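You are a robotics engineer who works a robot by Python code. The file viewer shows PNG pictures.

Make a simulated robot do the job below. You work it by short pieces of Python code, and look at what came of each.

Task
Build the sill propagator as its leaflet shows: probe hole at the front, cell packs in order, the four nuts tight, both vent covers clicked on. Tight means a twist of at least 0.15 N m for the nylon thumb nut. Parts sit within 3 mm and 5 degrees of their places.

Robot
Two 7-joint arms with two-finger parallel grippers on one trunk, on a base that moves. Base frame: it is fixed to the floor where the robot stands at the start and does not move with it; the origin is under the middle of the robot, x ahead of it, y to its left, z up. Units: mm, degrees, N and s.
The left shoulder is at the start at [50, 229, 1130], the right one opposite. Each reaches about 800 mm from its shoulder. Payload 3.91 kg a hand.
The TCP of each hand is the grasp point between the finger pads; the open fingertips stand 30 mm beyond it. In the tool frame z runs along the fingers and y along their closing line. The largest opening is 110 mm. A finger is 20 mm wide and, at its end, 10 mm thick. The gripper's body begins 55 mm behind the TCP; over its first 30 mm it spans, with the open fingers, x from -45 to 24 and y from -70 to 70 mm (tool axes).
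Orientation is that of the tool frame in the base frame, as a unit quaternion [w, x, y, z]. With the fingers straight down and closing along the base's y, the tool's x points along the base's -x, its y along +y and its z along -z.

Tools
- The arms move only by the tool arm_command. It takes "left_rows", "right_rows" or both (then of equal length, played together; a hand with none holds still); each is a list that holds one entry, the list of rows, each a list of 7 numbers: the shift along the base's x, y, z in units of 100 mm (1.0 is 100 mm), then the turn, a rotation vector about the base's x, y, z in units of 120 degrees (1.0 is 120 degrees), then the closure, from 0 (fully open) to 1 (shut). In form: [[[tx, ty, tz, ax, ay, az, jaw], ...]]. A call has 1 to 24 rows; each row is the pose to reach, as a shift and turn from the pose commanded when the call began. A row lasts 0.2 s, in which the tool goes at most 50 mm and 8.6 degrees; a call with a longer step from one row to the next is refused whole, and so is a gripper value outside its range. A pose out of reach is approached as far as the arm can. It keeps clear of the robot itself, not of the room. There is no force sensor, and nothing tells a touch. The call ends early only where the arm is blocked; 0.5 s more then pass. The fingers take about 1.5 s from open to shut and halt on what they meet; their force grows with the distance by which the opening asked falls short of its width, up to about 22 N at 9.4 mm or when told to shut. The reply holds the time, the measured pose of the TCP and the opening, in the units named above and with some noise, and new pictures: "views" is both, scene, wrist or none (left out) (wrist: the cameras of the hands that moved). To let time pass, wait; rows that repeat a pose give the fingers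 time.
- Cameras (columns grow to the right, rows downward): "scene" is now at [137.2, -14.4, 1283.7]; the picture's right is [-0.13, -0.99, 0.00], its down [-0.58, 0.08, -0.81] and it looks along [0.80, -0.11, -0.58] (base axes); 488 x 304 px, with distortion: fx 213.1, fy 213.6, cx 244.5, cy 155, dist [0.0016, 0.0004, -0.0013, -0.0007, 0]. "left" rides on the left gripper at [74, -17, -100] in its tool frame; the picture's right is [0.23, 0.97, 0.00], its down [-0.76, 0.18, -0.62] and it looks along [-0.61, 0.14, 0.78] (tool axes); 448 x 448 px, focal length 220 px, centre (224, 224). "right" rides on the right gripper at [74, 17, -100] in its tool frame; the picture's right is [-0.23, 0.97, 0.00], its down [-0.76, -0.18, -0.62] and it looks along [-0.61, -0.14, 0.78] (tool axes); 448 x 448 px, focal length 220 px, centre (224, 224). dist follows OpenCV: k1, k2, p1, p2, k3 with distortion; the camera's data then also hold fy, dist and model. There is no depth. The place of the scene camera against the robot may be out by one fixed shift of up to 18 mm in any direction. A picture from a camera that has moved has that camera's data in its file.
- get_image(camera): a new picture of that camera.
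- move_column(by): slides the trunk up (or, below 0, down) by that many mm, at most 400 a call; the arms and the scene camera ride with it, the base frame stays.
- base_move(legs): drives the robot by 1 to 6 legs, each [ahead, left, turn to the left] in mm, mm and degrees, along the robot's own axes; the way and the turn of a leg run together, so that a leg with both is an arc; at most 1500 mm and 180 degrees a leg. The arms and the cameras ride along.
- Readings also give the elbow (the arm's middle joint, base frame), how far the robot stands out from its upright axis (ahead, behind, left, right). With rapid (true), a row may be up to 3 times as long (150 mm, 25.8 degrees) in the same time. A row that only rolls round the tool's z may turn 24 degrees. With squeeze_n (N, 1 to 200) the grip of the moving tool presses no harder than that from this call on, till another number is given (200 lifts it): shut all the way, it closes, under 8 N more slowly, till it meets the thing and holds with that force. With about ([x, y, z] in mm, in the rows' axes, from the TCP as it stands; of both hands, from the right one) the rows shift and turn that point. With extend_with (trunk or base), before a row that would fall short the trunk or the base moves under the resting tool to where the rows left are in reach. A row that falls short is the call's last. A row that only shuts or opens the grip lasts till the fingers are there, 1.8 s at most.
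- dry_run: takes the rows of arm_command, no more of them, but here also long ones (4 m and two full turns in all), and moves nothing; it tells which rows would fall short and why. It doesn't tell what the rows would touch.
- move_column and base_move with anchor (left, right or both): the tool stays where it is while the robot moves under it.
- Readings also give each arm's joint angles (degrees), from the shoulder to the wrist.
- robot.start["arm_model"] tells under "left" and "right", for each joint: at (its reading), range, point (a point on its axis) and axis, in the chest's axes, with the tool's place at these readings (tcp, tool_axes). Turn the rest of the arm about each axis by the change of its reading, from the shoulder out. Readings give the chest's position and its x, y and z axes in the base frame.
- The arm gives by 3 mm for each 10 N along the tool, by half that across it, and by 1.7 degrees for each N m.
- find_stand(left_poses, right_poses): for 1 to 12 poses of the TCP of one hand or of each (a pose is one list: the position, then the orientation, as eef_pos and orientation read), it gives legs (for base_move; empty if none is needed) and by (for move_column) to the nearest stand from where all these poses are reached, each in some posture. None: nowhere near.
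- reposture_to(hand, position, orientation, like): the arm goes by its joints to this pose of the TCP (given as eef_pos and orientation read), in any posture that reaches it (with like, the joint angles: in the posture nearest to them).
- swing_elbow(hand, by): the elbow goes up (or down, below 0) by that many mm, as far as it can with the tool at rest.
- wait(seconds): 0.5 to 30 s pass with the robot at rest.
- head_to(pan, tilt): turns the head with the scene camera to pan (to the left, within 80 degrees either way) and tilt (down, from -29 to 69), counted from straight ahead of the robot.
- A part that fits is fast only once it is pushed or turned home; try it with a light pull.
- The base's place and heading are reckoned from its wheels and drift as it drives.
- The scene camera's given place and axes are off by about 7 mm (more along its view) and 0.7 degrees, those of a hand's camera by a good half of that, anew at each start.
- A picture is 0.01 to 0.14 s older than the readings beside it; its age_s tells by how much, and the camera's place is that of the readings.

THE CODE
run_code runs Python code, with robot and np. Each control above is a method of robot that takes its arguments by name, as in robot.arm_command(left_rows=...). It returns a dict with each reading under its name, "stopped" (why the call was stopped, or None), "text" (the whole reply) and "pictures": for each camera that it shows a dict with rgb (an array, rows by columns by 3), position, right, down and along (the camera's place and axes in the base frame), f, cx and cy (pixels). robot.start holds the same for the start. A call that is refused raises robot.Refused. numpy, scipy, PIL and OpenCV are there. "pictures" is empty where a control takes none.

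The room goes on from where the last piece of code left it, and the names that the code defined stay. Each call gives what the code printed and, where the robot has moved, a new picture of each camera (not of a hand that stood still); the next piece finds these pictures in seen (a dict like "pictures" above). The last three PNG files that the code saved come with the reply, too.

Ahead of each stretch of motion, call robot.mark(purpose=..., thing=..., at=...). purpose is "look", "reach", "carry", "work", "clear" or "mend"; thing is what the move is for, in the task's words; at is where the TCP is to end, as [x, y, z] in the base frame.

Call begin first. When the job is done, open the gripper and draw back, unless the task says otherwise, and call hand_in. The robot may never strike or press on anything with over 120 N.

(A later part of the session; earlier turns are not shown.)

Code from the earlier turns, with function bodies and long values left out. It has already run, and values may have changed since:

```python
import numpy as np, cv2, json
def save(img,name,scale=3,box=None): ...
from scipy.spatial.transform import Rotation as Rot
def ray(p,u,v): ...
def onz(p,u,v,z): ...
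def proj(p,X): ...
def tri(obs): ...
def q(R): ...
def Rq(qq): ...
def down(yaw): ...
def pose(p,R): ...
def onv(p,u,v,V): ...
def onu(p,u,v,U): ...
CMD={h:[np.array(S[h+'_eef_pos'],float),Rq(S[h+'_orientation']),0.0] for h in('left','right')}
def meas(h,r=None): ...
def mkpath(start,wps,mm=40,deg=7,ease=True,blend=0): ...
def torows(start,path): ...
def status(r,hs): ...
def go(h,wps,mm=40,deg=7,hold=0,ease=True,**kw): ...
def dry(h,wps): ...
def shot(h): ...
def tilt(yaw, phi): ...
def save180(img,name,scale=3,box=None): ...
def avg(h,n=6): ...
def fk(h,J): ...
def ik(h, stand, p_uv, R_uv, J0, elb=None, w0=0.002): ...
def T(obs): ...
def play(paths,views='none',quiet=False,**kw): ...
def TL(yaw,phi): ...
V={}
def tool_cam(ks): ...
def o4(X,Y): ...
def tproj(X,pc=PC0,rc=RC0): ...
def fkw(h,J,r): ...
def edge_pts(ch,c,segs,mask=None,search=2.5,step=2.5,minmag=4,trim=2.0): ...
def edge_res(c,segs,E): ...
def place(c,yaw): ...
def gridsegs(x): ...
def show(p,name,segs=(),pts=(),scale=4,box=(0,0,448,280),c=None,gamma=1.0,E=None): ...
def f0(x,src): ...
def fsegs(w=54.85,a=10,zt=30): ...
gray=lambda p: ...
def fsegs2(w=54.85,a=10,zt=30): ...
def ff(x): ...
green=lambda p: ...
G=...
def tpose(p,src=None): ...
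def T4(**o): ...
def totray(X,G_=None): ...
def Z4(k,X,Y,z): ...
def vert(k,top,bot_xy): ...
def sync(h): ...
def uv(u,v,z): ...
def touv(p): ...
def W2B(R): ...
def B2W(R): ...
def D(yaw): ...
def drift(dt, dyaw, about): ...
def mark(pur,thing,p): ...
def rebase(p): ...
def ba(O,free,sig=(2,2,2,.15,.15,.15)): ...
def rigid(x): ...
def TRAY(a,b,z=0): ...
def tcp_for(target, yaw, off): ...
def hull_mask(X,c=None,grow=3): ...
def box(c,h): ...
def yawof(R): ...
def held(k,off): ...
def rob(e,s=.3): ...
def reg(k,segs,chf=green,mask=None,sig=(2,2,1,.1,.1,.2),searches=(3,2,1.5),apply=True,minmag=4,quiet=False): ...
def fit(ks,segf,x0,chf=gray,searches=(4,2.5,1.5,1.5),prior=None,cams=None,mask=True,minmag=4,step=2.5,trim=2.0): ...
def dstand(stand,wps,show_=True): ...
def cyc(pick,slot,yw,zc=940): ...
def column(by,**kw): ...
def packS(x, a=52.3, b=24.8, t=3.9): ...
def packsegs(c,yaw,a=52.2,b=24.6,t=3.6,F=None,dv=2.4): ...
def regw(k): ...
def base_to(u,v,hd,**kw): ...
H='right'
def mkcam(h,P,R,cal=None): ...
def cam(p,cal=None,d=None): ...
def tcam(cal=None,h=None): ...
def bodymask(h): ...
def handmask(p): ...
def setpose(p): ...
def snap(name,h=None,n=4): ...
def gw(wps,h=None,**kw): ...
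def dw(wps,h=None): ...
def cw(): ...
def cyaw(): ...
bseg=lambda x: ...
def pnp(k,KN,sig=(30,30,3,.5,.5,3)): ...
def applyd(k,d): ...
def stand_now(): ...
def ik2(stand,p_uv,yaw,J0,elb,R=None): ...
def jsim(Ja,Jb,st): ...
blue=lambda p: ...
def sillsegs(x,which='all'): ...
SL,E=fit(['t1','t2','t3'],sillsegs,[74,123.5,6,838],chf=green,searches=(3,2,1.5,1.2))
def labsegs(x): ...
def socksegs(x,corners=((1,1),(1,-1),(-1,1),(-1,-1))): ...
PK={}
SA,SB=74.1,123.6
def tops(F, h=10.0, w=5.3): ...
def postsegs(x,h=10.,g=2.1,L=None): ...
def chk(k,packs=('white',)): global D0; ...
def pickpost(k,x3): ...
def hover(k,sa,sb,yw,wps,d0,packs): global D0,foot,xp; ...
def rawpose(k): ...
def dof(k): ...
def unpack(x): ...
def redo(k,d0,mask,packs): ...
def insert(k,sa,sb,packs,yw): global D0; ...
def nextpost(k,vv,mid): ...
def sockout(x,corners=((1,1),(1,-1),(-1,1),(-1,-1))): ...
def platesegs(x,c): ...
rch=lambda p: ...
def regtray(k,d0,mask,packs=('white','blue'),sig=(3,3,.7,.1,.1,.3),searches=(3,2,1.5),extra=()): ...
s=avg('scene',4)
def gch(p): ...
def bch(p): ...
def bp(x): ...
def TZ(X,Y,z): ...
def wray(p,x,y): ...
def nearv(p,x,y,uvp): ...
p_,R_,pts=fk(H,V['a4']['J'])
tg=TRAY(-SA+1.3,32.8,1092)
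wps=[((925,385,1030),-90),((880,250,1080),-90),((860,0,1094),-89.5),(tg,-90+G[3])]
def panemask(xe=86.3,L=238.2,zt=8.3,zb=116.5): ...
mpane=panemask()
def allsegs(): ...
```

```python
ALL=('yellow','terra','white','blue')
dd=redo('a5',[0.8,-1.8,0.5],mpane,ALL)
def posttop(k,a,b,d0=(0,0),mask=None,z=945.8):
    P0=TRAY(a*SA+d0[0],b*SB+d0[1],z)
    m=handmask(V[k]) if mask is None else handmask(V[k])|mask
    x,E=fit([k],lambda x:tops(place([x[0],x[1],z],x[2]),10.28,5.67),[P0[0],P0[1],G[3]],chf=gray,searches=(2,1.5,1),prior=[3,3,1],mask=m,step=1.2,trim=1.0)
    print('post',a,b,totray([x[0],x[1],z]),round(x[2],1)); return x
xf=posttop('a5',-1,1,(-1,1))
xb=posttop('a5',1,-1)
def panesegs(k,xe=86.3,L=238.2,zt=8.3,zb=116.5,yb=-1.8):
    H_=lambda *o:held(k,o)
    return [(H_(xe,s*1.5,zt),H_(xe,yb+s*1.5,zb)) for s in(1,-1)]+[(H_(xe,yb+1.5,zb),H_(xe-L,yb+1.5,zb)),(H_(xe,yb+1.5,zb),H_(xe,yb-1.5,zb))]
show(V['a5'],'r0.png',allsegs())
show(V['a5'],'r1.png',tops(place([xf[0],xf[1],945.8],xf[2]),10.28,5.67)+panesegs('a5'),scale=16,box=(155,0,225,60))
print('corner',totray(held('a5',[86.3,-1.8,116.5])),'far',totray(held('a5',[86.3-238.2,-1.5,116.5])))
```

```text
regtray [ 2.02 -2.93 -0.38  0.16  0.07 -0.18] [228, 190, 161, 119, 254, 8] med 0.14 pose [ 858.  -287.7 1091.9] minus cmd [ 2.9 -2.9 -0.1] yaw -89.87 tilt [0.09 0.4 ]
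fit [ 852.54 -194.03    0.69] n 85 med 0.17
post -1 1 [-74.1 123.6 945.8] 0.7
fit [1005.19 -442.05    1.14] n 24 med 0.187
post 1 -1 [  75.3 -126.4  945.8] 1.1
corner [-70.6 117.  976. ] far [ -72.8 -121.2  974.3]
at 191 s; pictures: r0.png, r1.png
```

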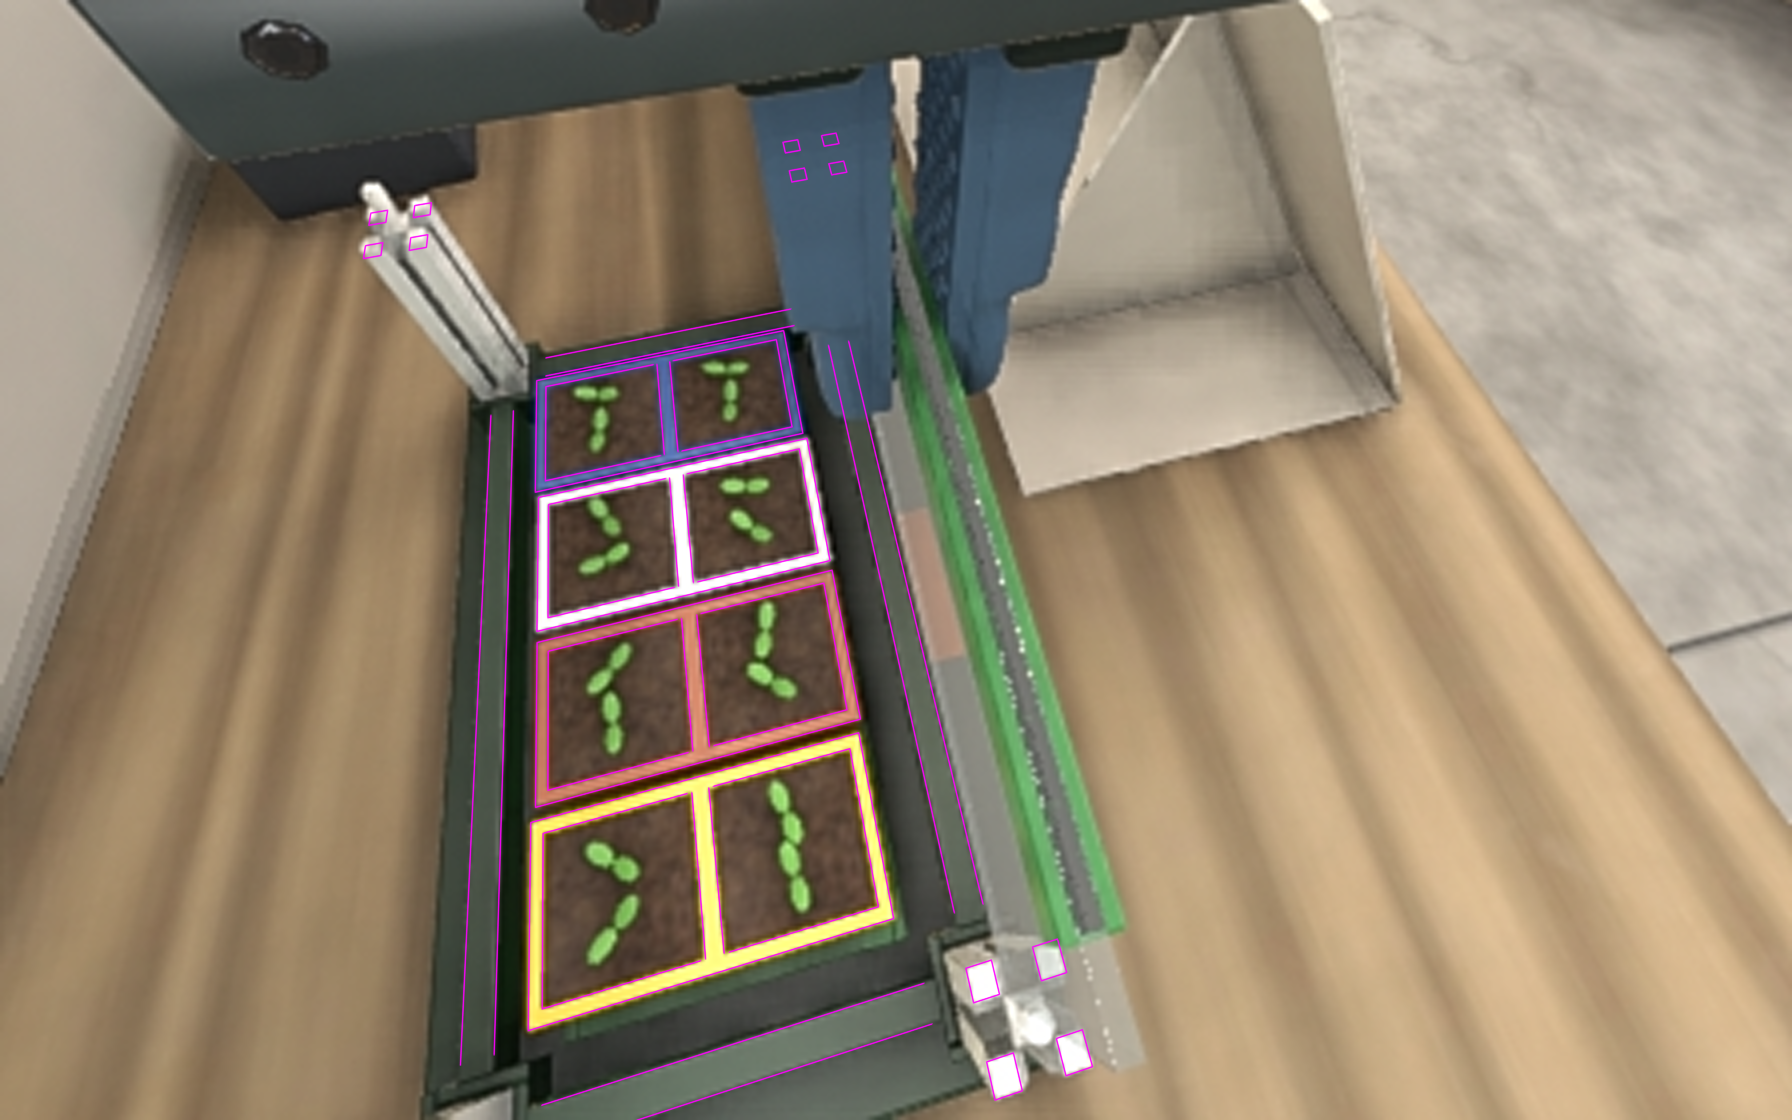

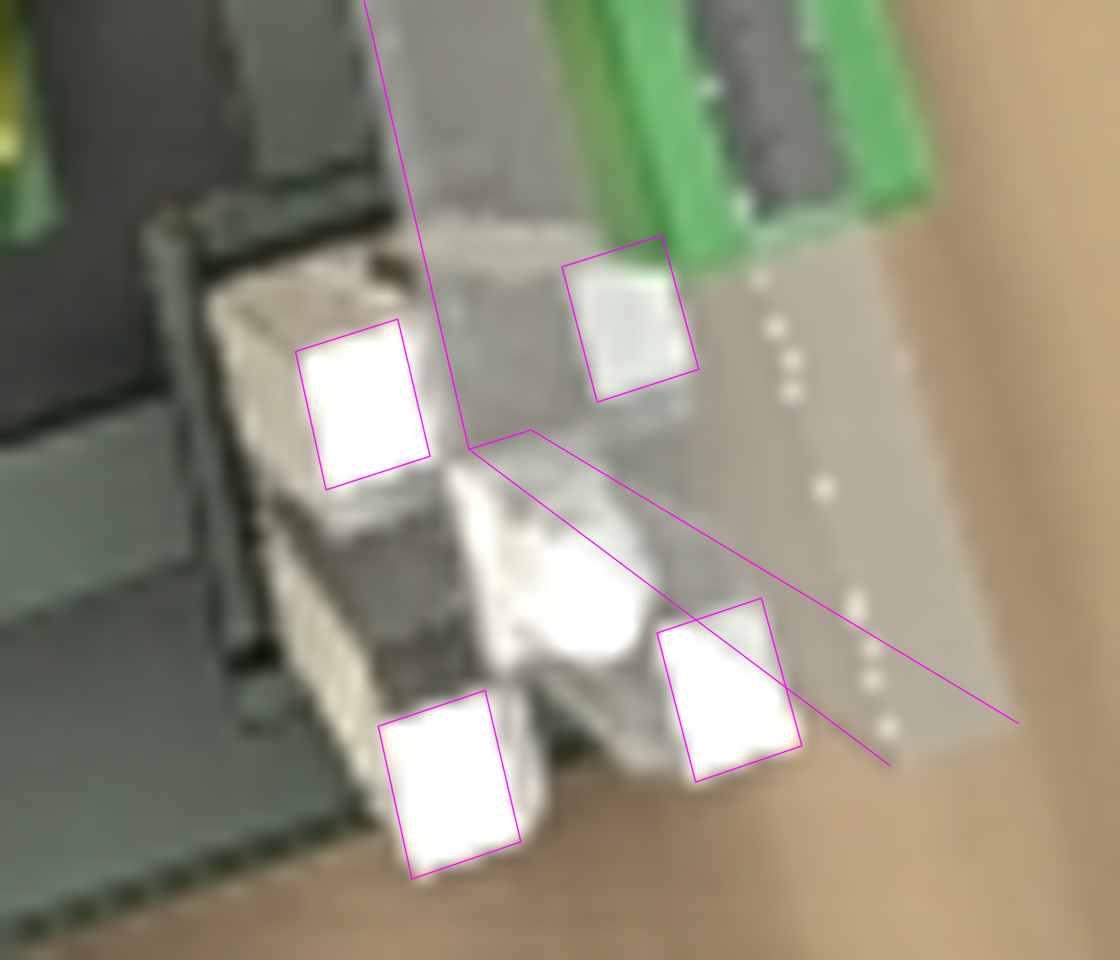

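```python
def cR(): return B2W(CMD[H][1])
def servo(k,off,target,Rt):
    """command pose that brings tool point 'off' to 'target' with true orientation Rt, judged from view k"""
    p=V[k]; Pt=np.array(target)-Rt.apply(off)
    return p['cw']+(Pt-p['P']), Rt*p['Rw'].inv()*B2W(p['cmd'][1])
def tiltR(yaw,ru=0,rv=0): return Rot.from_rotvec(np.radians([ru,rv,0]))*down(yaw)
OFFP=np.array([86.3,-1.8,116.5])
Rt=tiltR(-90+G[3],-0.2,0)
P,R=servo('a5',OFFP,TRAY(-SA,119.2,968.5),Rt); print(P-cw())
r=gw([(P,R)],mm=5)
p=snap('a6'); dd=redo('a6',dd,mpane,ALL)
xf=posttop('a6',-1,1)
print('corner',totray(held('a6',OFFP)),'far',totray(held('a6',[86.3-238.2,-1.5,116.5])))
show(V['a6'],'r1.png',tops(place([xf[0],xf[1],945.8],xf[2]),10.28,5.67)+panesegs('a6'),scale=16,box=(155,0,225,60))
show(V['a6'],'r0.png',scale=16,box=(155,0,225,60),gamma=2)
```

```text
[-2.44963938  3.43410736 -6.59498634]
right t 191.5 uv [ 852.6 -281.7 1085.7] err [ 0.  -0.3  0.3] rot err [ 0.19 -0.06 -0.16] w 6.6 J [82.5, 134.9, -80.5, 53.5, -88.6, 96.4, -108.6] elbow [ 575. -171. 1238.] 
a6 pose [ 853.  -281.6 1085.6] minus cmd [ 0.4 -0.3  0.2] cam-read [ 0.7  0.1 -0.2] rot [ 0.23  0.04 -0.2 ]
regtray [ 2.28 -2.96 -0.11  0.16  0.06 -0.21] [232, 193, 165, 120, 263, 6] med 0.15 pose [ 855.2 -284.6 1085.5] minus cmd [ 2.7 -3.3  0.1] yaw -89.06 tilt [-0.18 -0.21]
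fit [ 852.59 -194.14    0.62] n 87 med 0.179
post -1 1 [-74.1 123.4 945.8] 0.6
corner [-75.1 118.8 968.7] far [ -73.9 -119.4  969.6]
at 191 s; pictures: scene, right, r1.png, r0.png
```

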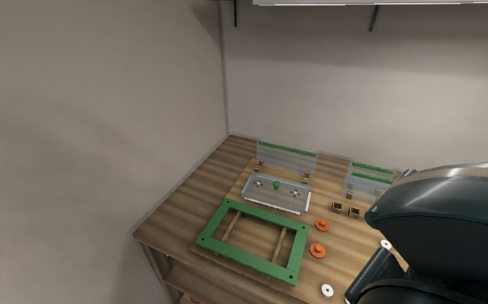

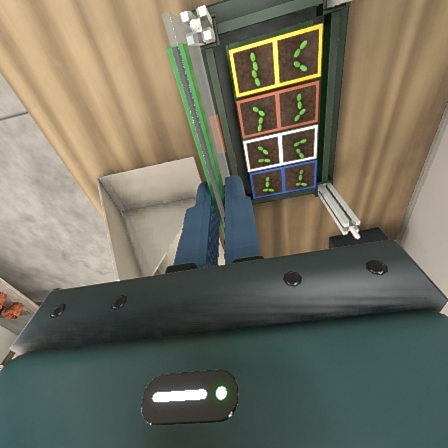

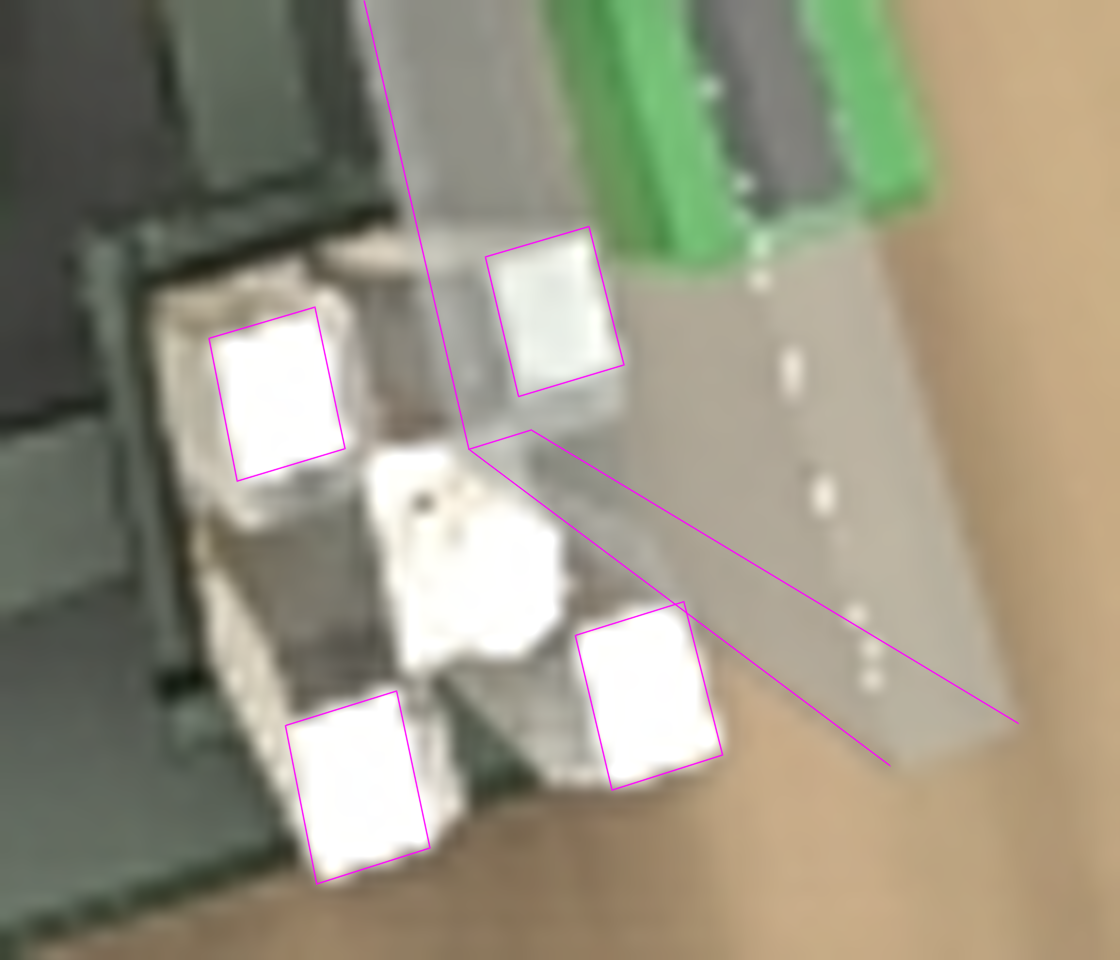

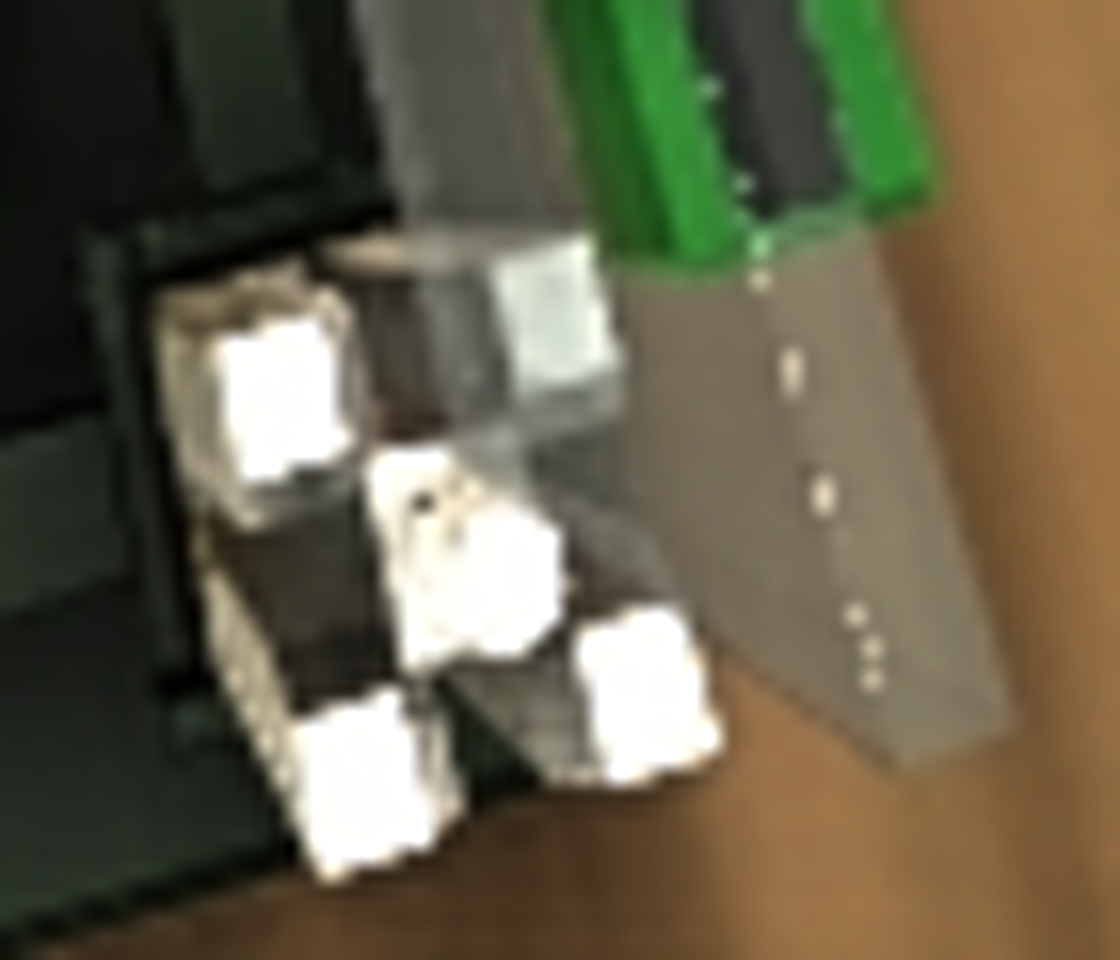

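```python
OFFP=np.array([86.3,-0.8,116.5])
r=gw([(cw()+[0,0.2,-32],cR())],mm=4)
p=snap('a7'); dd=redo('a7',dd,mpane,ALL)
print('corner',totray(held('a7',OFFP)),'far',totray(held('a7',[86.3-238.2,-0.8,116.5])))
show(V['a7'],'r0.png',panesegs('a7',yb=-0.8))
show(V['a7'],'r1.png',scale=16,box=(155,0,225,60),gamma=1.5)
```

```text
right t 193.7 uv [ 852.9 -282.1 1051.7] err [ 0.3 -0.9 -1.7] rot err [ 0.19 -0.06 -0.16] w 6.5 J [86.4, 135.3, -85.7, 55.0, -89.3, 92.9, -107.9] elbow [ 574. -175. 1224.] 
a7 pose [ 853.2 -282.5 1051.5] minus cmd [ 0.6 -1.4 -1.9] cam-read [ 0.7 -0.9 -0.4] rot [ 0.18  0.08 -0.28]
regtray [ 2.12 -1.69  0.03  0.22  0.07 -0.13] [261, 211, 173, 120, 247, 5] med 0.13 pose [ 855.3 -284.2 1051.5] minus cmd [ 2.8 -3.  -1.9] yaw -89.06 tilt [-0.24 -0.2 ]
corner [-74.1 119.3 934.7] far [ -73.3 -118.9  935.6]
at 194 s; pictures: scene, right, r0.png, r1.png
```

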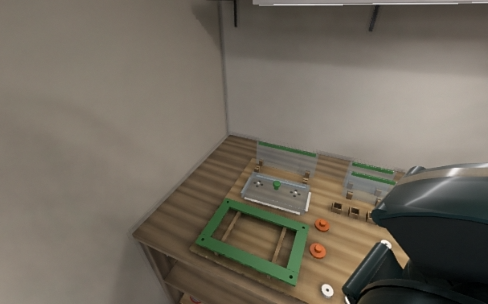

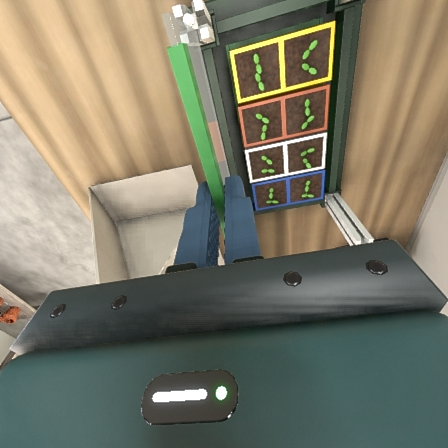

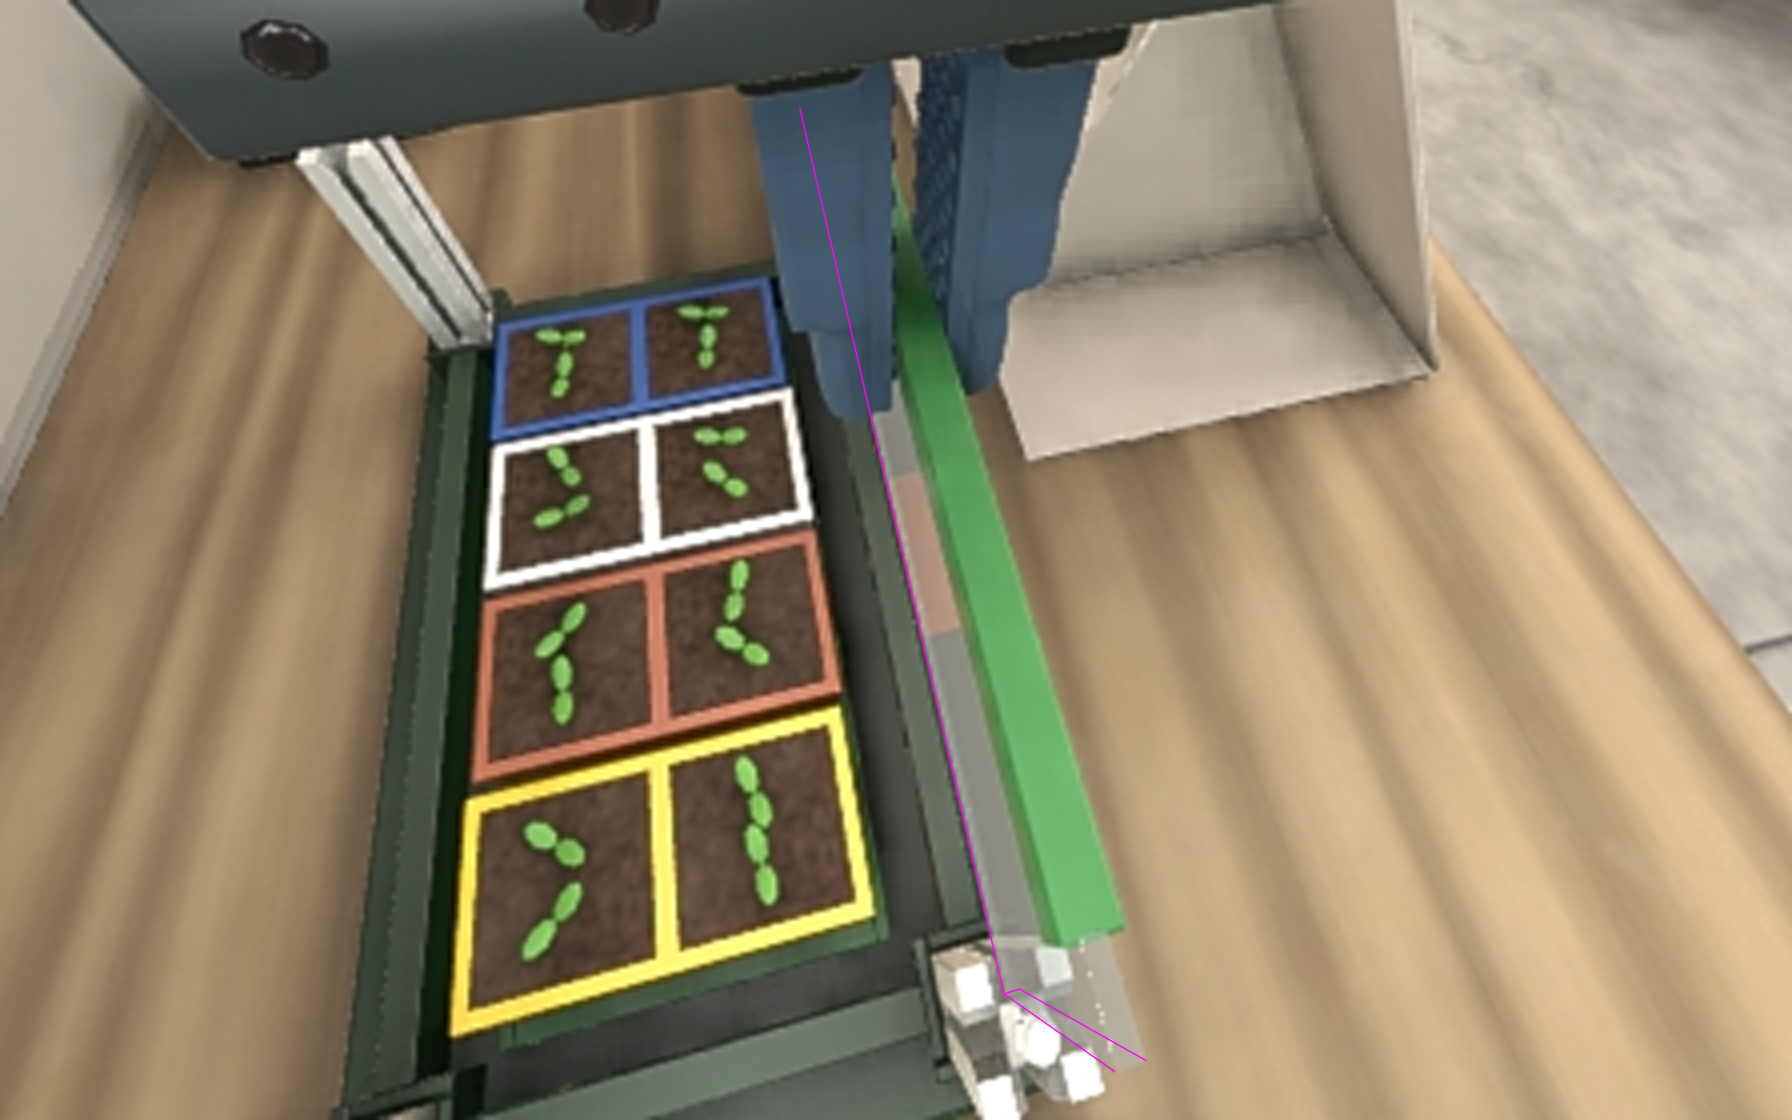

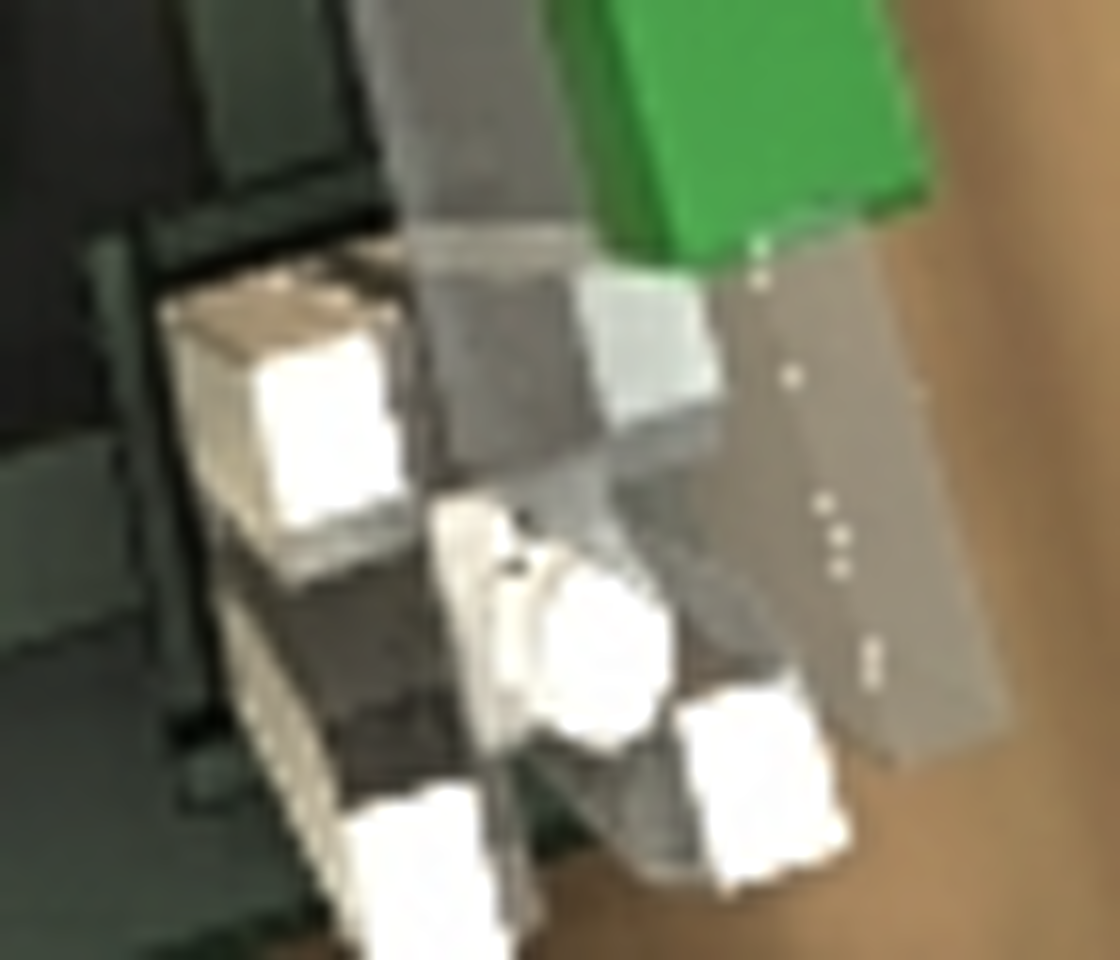

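```python
c0=cw()
r=gw([(c0+[0,0,-88],cR())],mm=12)
r=gw([(c0+[0,0,-98],cR())],mm=3)
p=snap('a8'); dd=redo('a8',dd,mpane,ALL)
print('corner',totray(held('a8',OFFP)),'far',totray(held('a8',[86.3-238.2,-0.8,116.5])))
show(V['a8'],'r0.png',panesegs('a8',yb=-0.8))
```

```text
right t 195.8 uv [ 853.5 -281.6  964.2] err [ 0.9 -0.4 -1.2] rot err [ 0.19 -0.06 -0.16] w 6.5 J [97.1, 135.0, -98.1, 53.8, -92.7, 84.6, -108.4] elbow [ 577. -172. 1180.] 
right t 197.0 uv [ 853.1 -281.6  956.9] err [ 0.5 -0.5  1.5] rot err [ 0.1  -0.14 -0.24] w 6.5 J [98.0, 135.1, -99.3, 53.9, -92.9, 83.6, -108.2] elbow [ 569. -171. 1180.] 
a8 pose [ 853.1 -282.2  956.4] minus cmd [ 0.5 -1.1  1. ] cam-read [ 0.  -1.2 -0.9] rot [ 0.15 -0.06 -0.35]
regtray [ 1.71 -1.54  1.13  0.08  0.15 -0.21] [391, 291, 191, 86, 231, 4] med 0.09 pose [ 854.8 -283.8  957.6] minus cmd [ 2.2 -2.6  2.2] yaw -89.21 tilt [-0.18 -0.37]
corner [-74.2 119.3 840.5] far [ -74.  -118.8  842.1]
at 197 s; pictures: scene, right, r0.png
```

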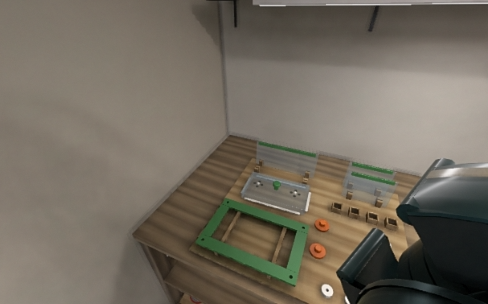

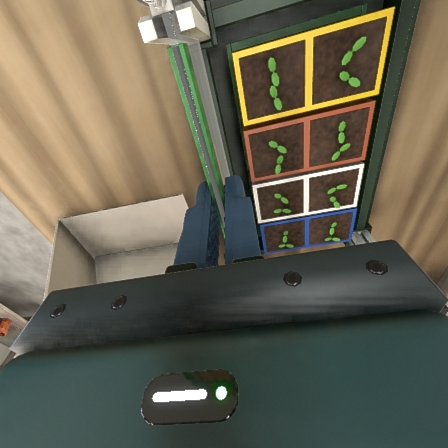

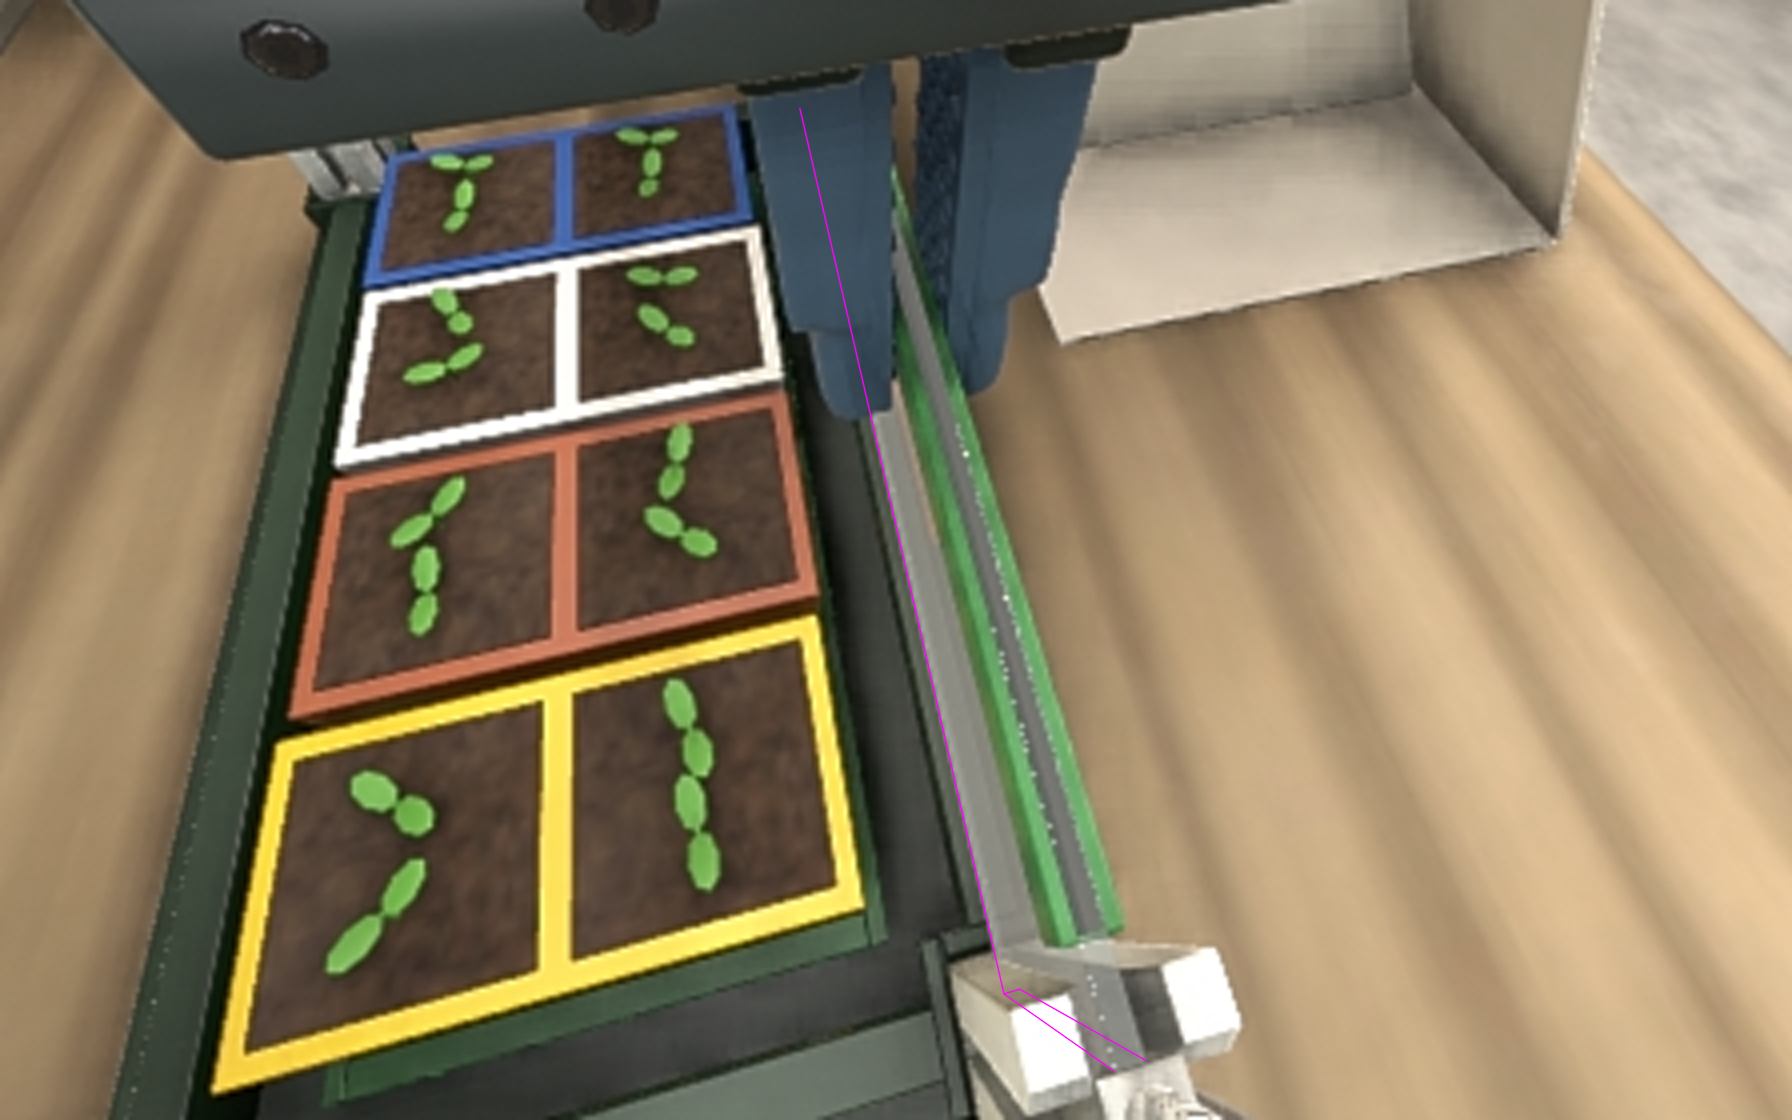

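```python
mark('clear','long pane with probe hole',cw()+[0,0,60])
r=gw([(cw()+[0,0,1.5],cR(),0.72)],ease=False)
r=gw([(cw()+[0,0,60],cR())],mm=25)
p=snap('a9'); show(p,'r1.png')
mark('reach','plain long pane',(1011,408,925))
r=gw([((885,-150,1035),-90),((960,100,1025),-90),((985,190,1010),-90)])
r=base_to(231,292,63.5)
print(cw(),cyaw()); print(dw([((1011,407,975),-90),((1011,407,925),-90)]))
p=snap('b6'); show(p,'r0.png')
```

```text
right t 197.8 uv [ 853.  -281.   956.6] err [ 0.4  0.1 -0.3] rot err [ 0.1  -0.14 -0.24] w 30.4 J [98.0, 135.0, -99.3, 53.7, -92.9, 83.6, -108.2] elbow [ 576. -174. 1182.] 
right t 199.1 uv [ 852.6 -280.7 1016. ] err [ 0.   0.5 -0.9] rot err [ 0.1  -0.14 -0.24] w 30.4 J [92.1, 135.4, -90.5, 55.4, -92.2, 89.8, -107.6] elbow [ 574. -176. 1208.] 
a9 pose [ 853.1 -281.3 1016. ] minus cmd [ 0.5 -0.2 -0.9] cam-read [ 0.9 -1.2  0. ] rot [ 0.15 -0.02 -0.46]
right t 202.5 uv [ 985.8  190.5 1009.9] err [ 0.8  0.5 -0.1] rot err [ 0.    0.   -0.18] w 30.4 J [86.0, 87.4, -88.0, 65.6, -89.3, 88.1, -48.2] elbow [ 749.    5. 1211.] 
[[107.08727988242096, 51.27080885755403, 0]]
base uv [230.9 287.1   0. ] hd 63.5972810096033 None
[ 987.84638456  307.60631251 1009.7       ] -90.18288204407682
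every row is in reach
True
b6 pose [ 987.9  307.4 1009.7] minus cmd [ 0.1 -0.2 -0. ] cam-read [ 0.2 -0.4 -0.1] rot [-0.02  0.    0.07]
at 204 s; pictures: scene, right, left, r1.png, r0.png
```

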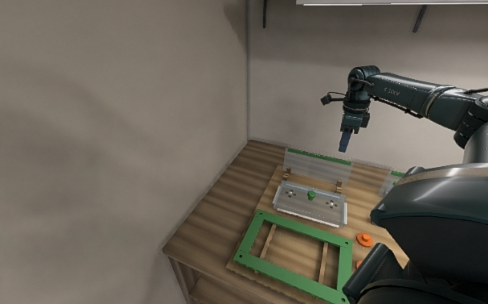

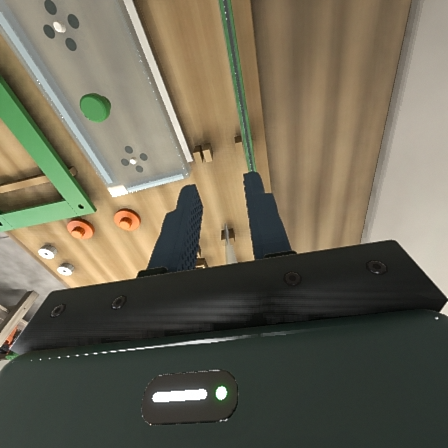

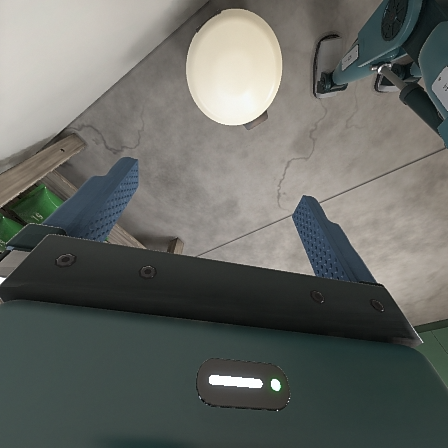

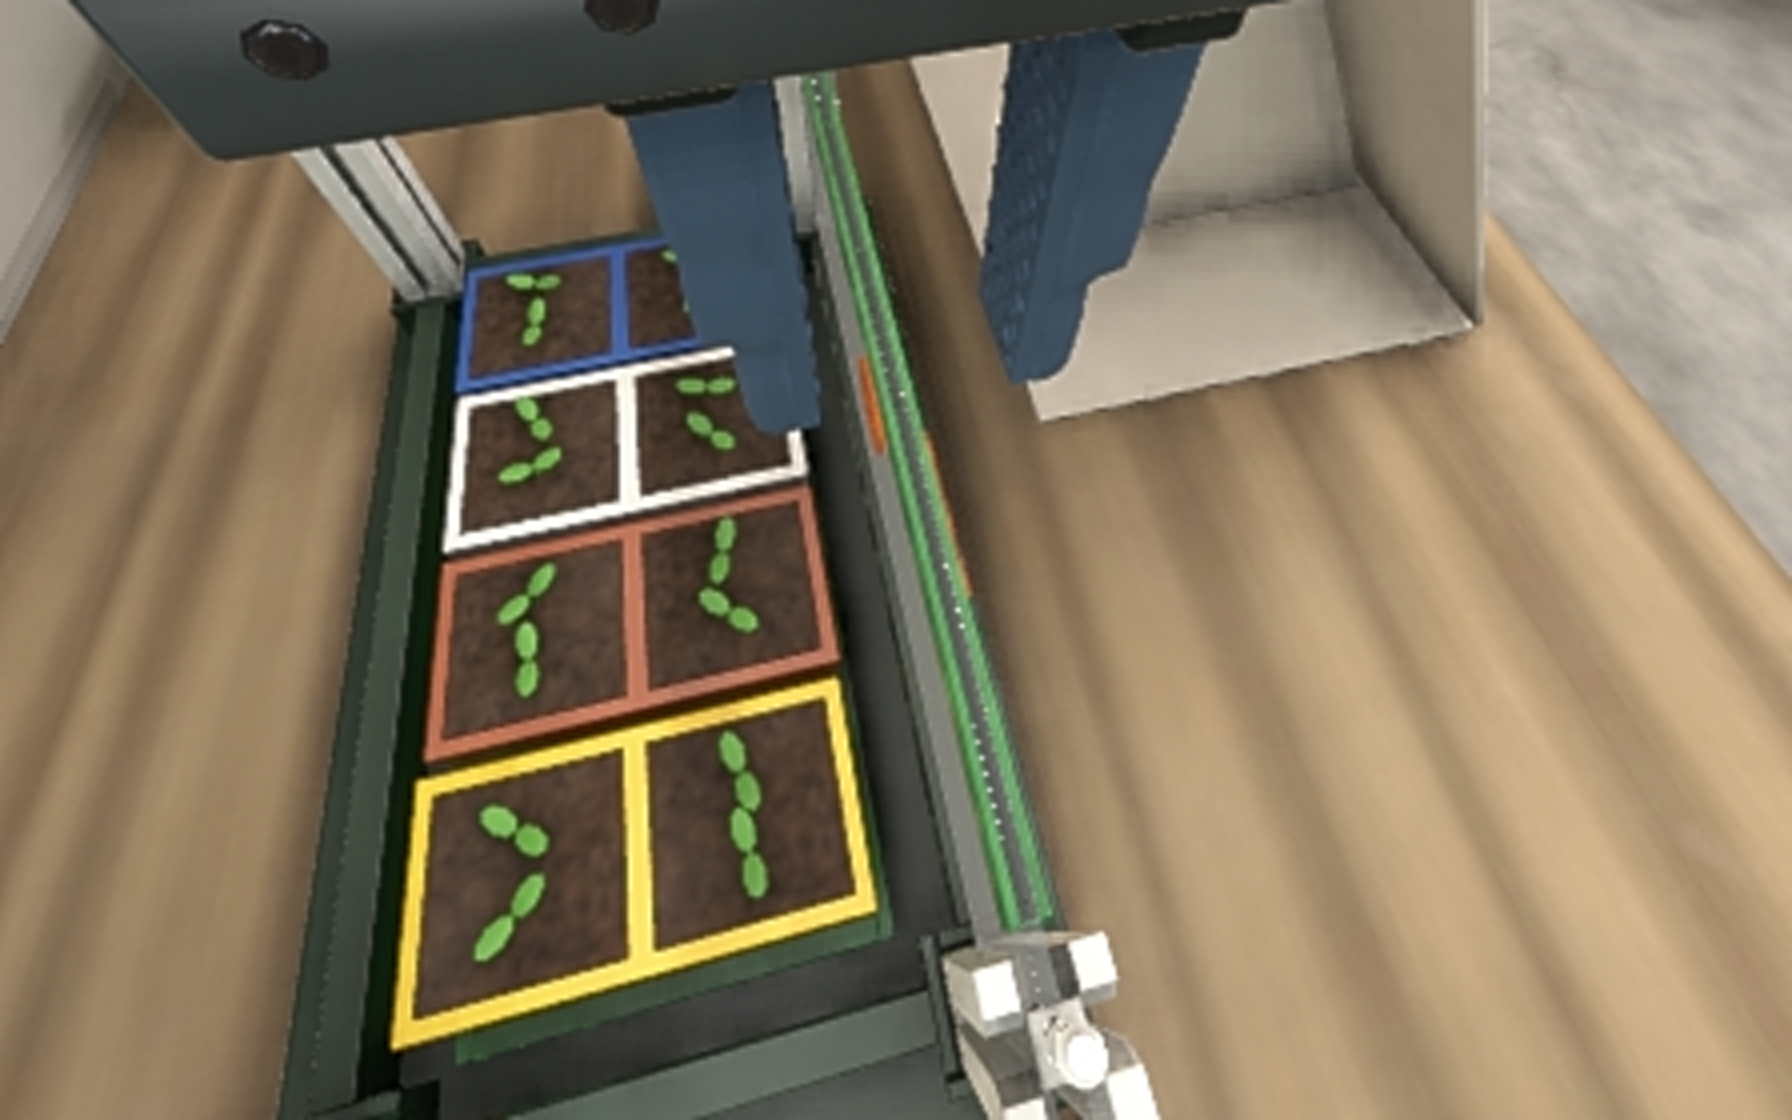

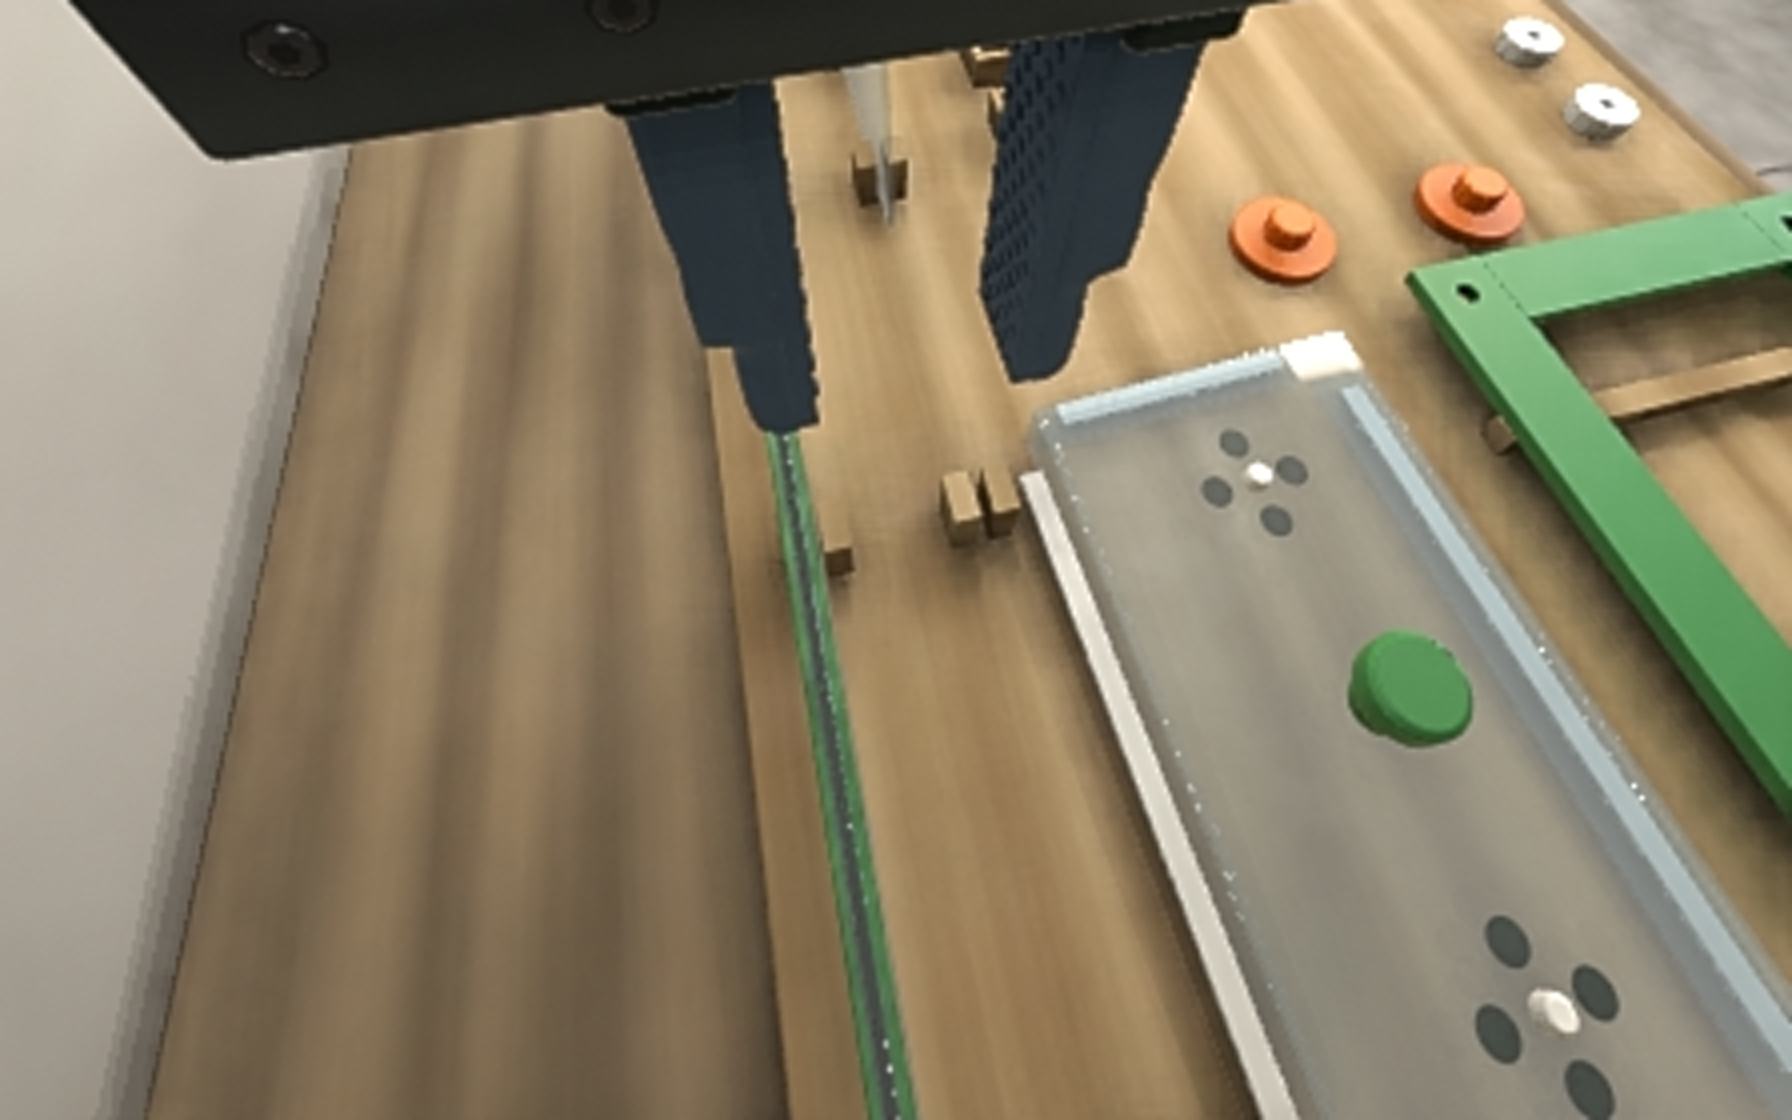

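```python
print([Z4('b6',*a,914) for a in[(784,435),(891,1119)]], Z4('b6',1556,1012,838.3))
uu=Z4('b6',891,1119,914)[0]
r=gw([((uu,407.5,965),-90)],mm=30)
p=snap('b7'); show(p,'r0.png')
```

```text
[array([1011.2,  285.4,  914. ]), array([1012. ,  402.3,  914. ])] [862.6 428.6 838.3]
right t 205.6 uv [1012.   406.8  968.2] err [ 0.  -0.7  3.2] rot err [ 0.09  0.08 -0.18] w 30.4 J [81.2, 66.4, -88.0, 42.2, -87.9, 83.4, -50.8] elbow [ 769.  234. 1190.] 
b7 pose [1012.3  406.4  967.7] minus cmd [ 0.3 -1.1  2.7] cam-read [ 0.5 -0.7 -0.9] rot [-0.04  0.07 -0.1 ]
at 206 s; pictures: scene, right, r0.png
```

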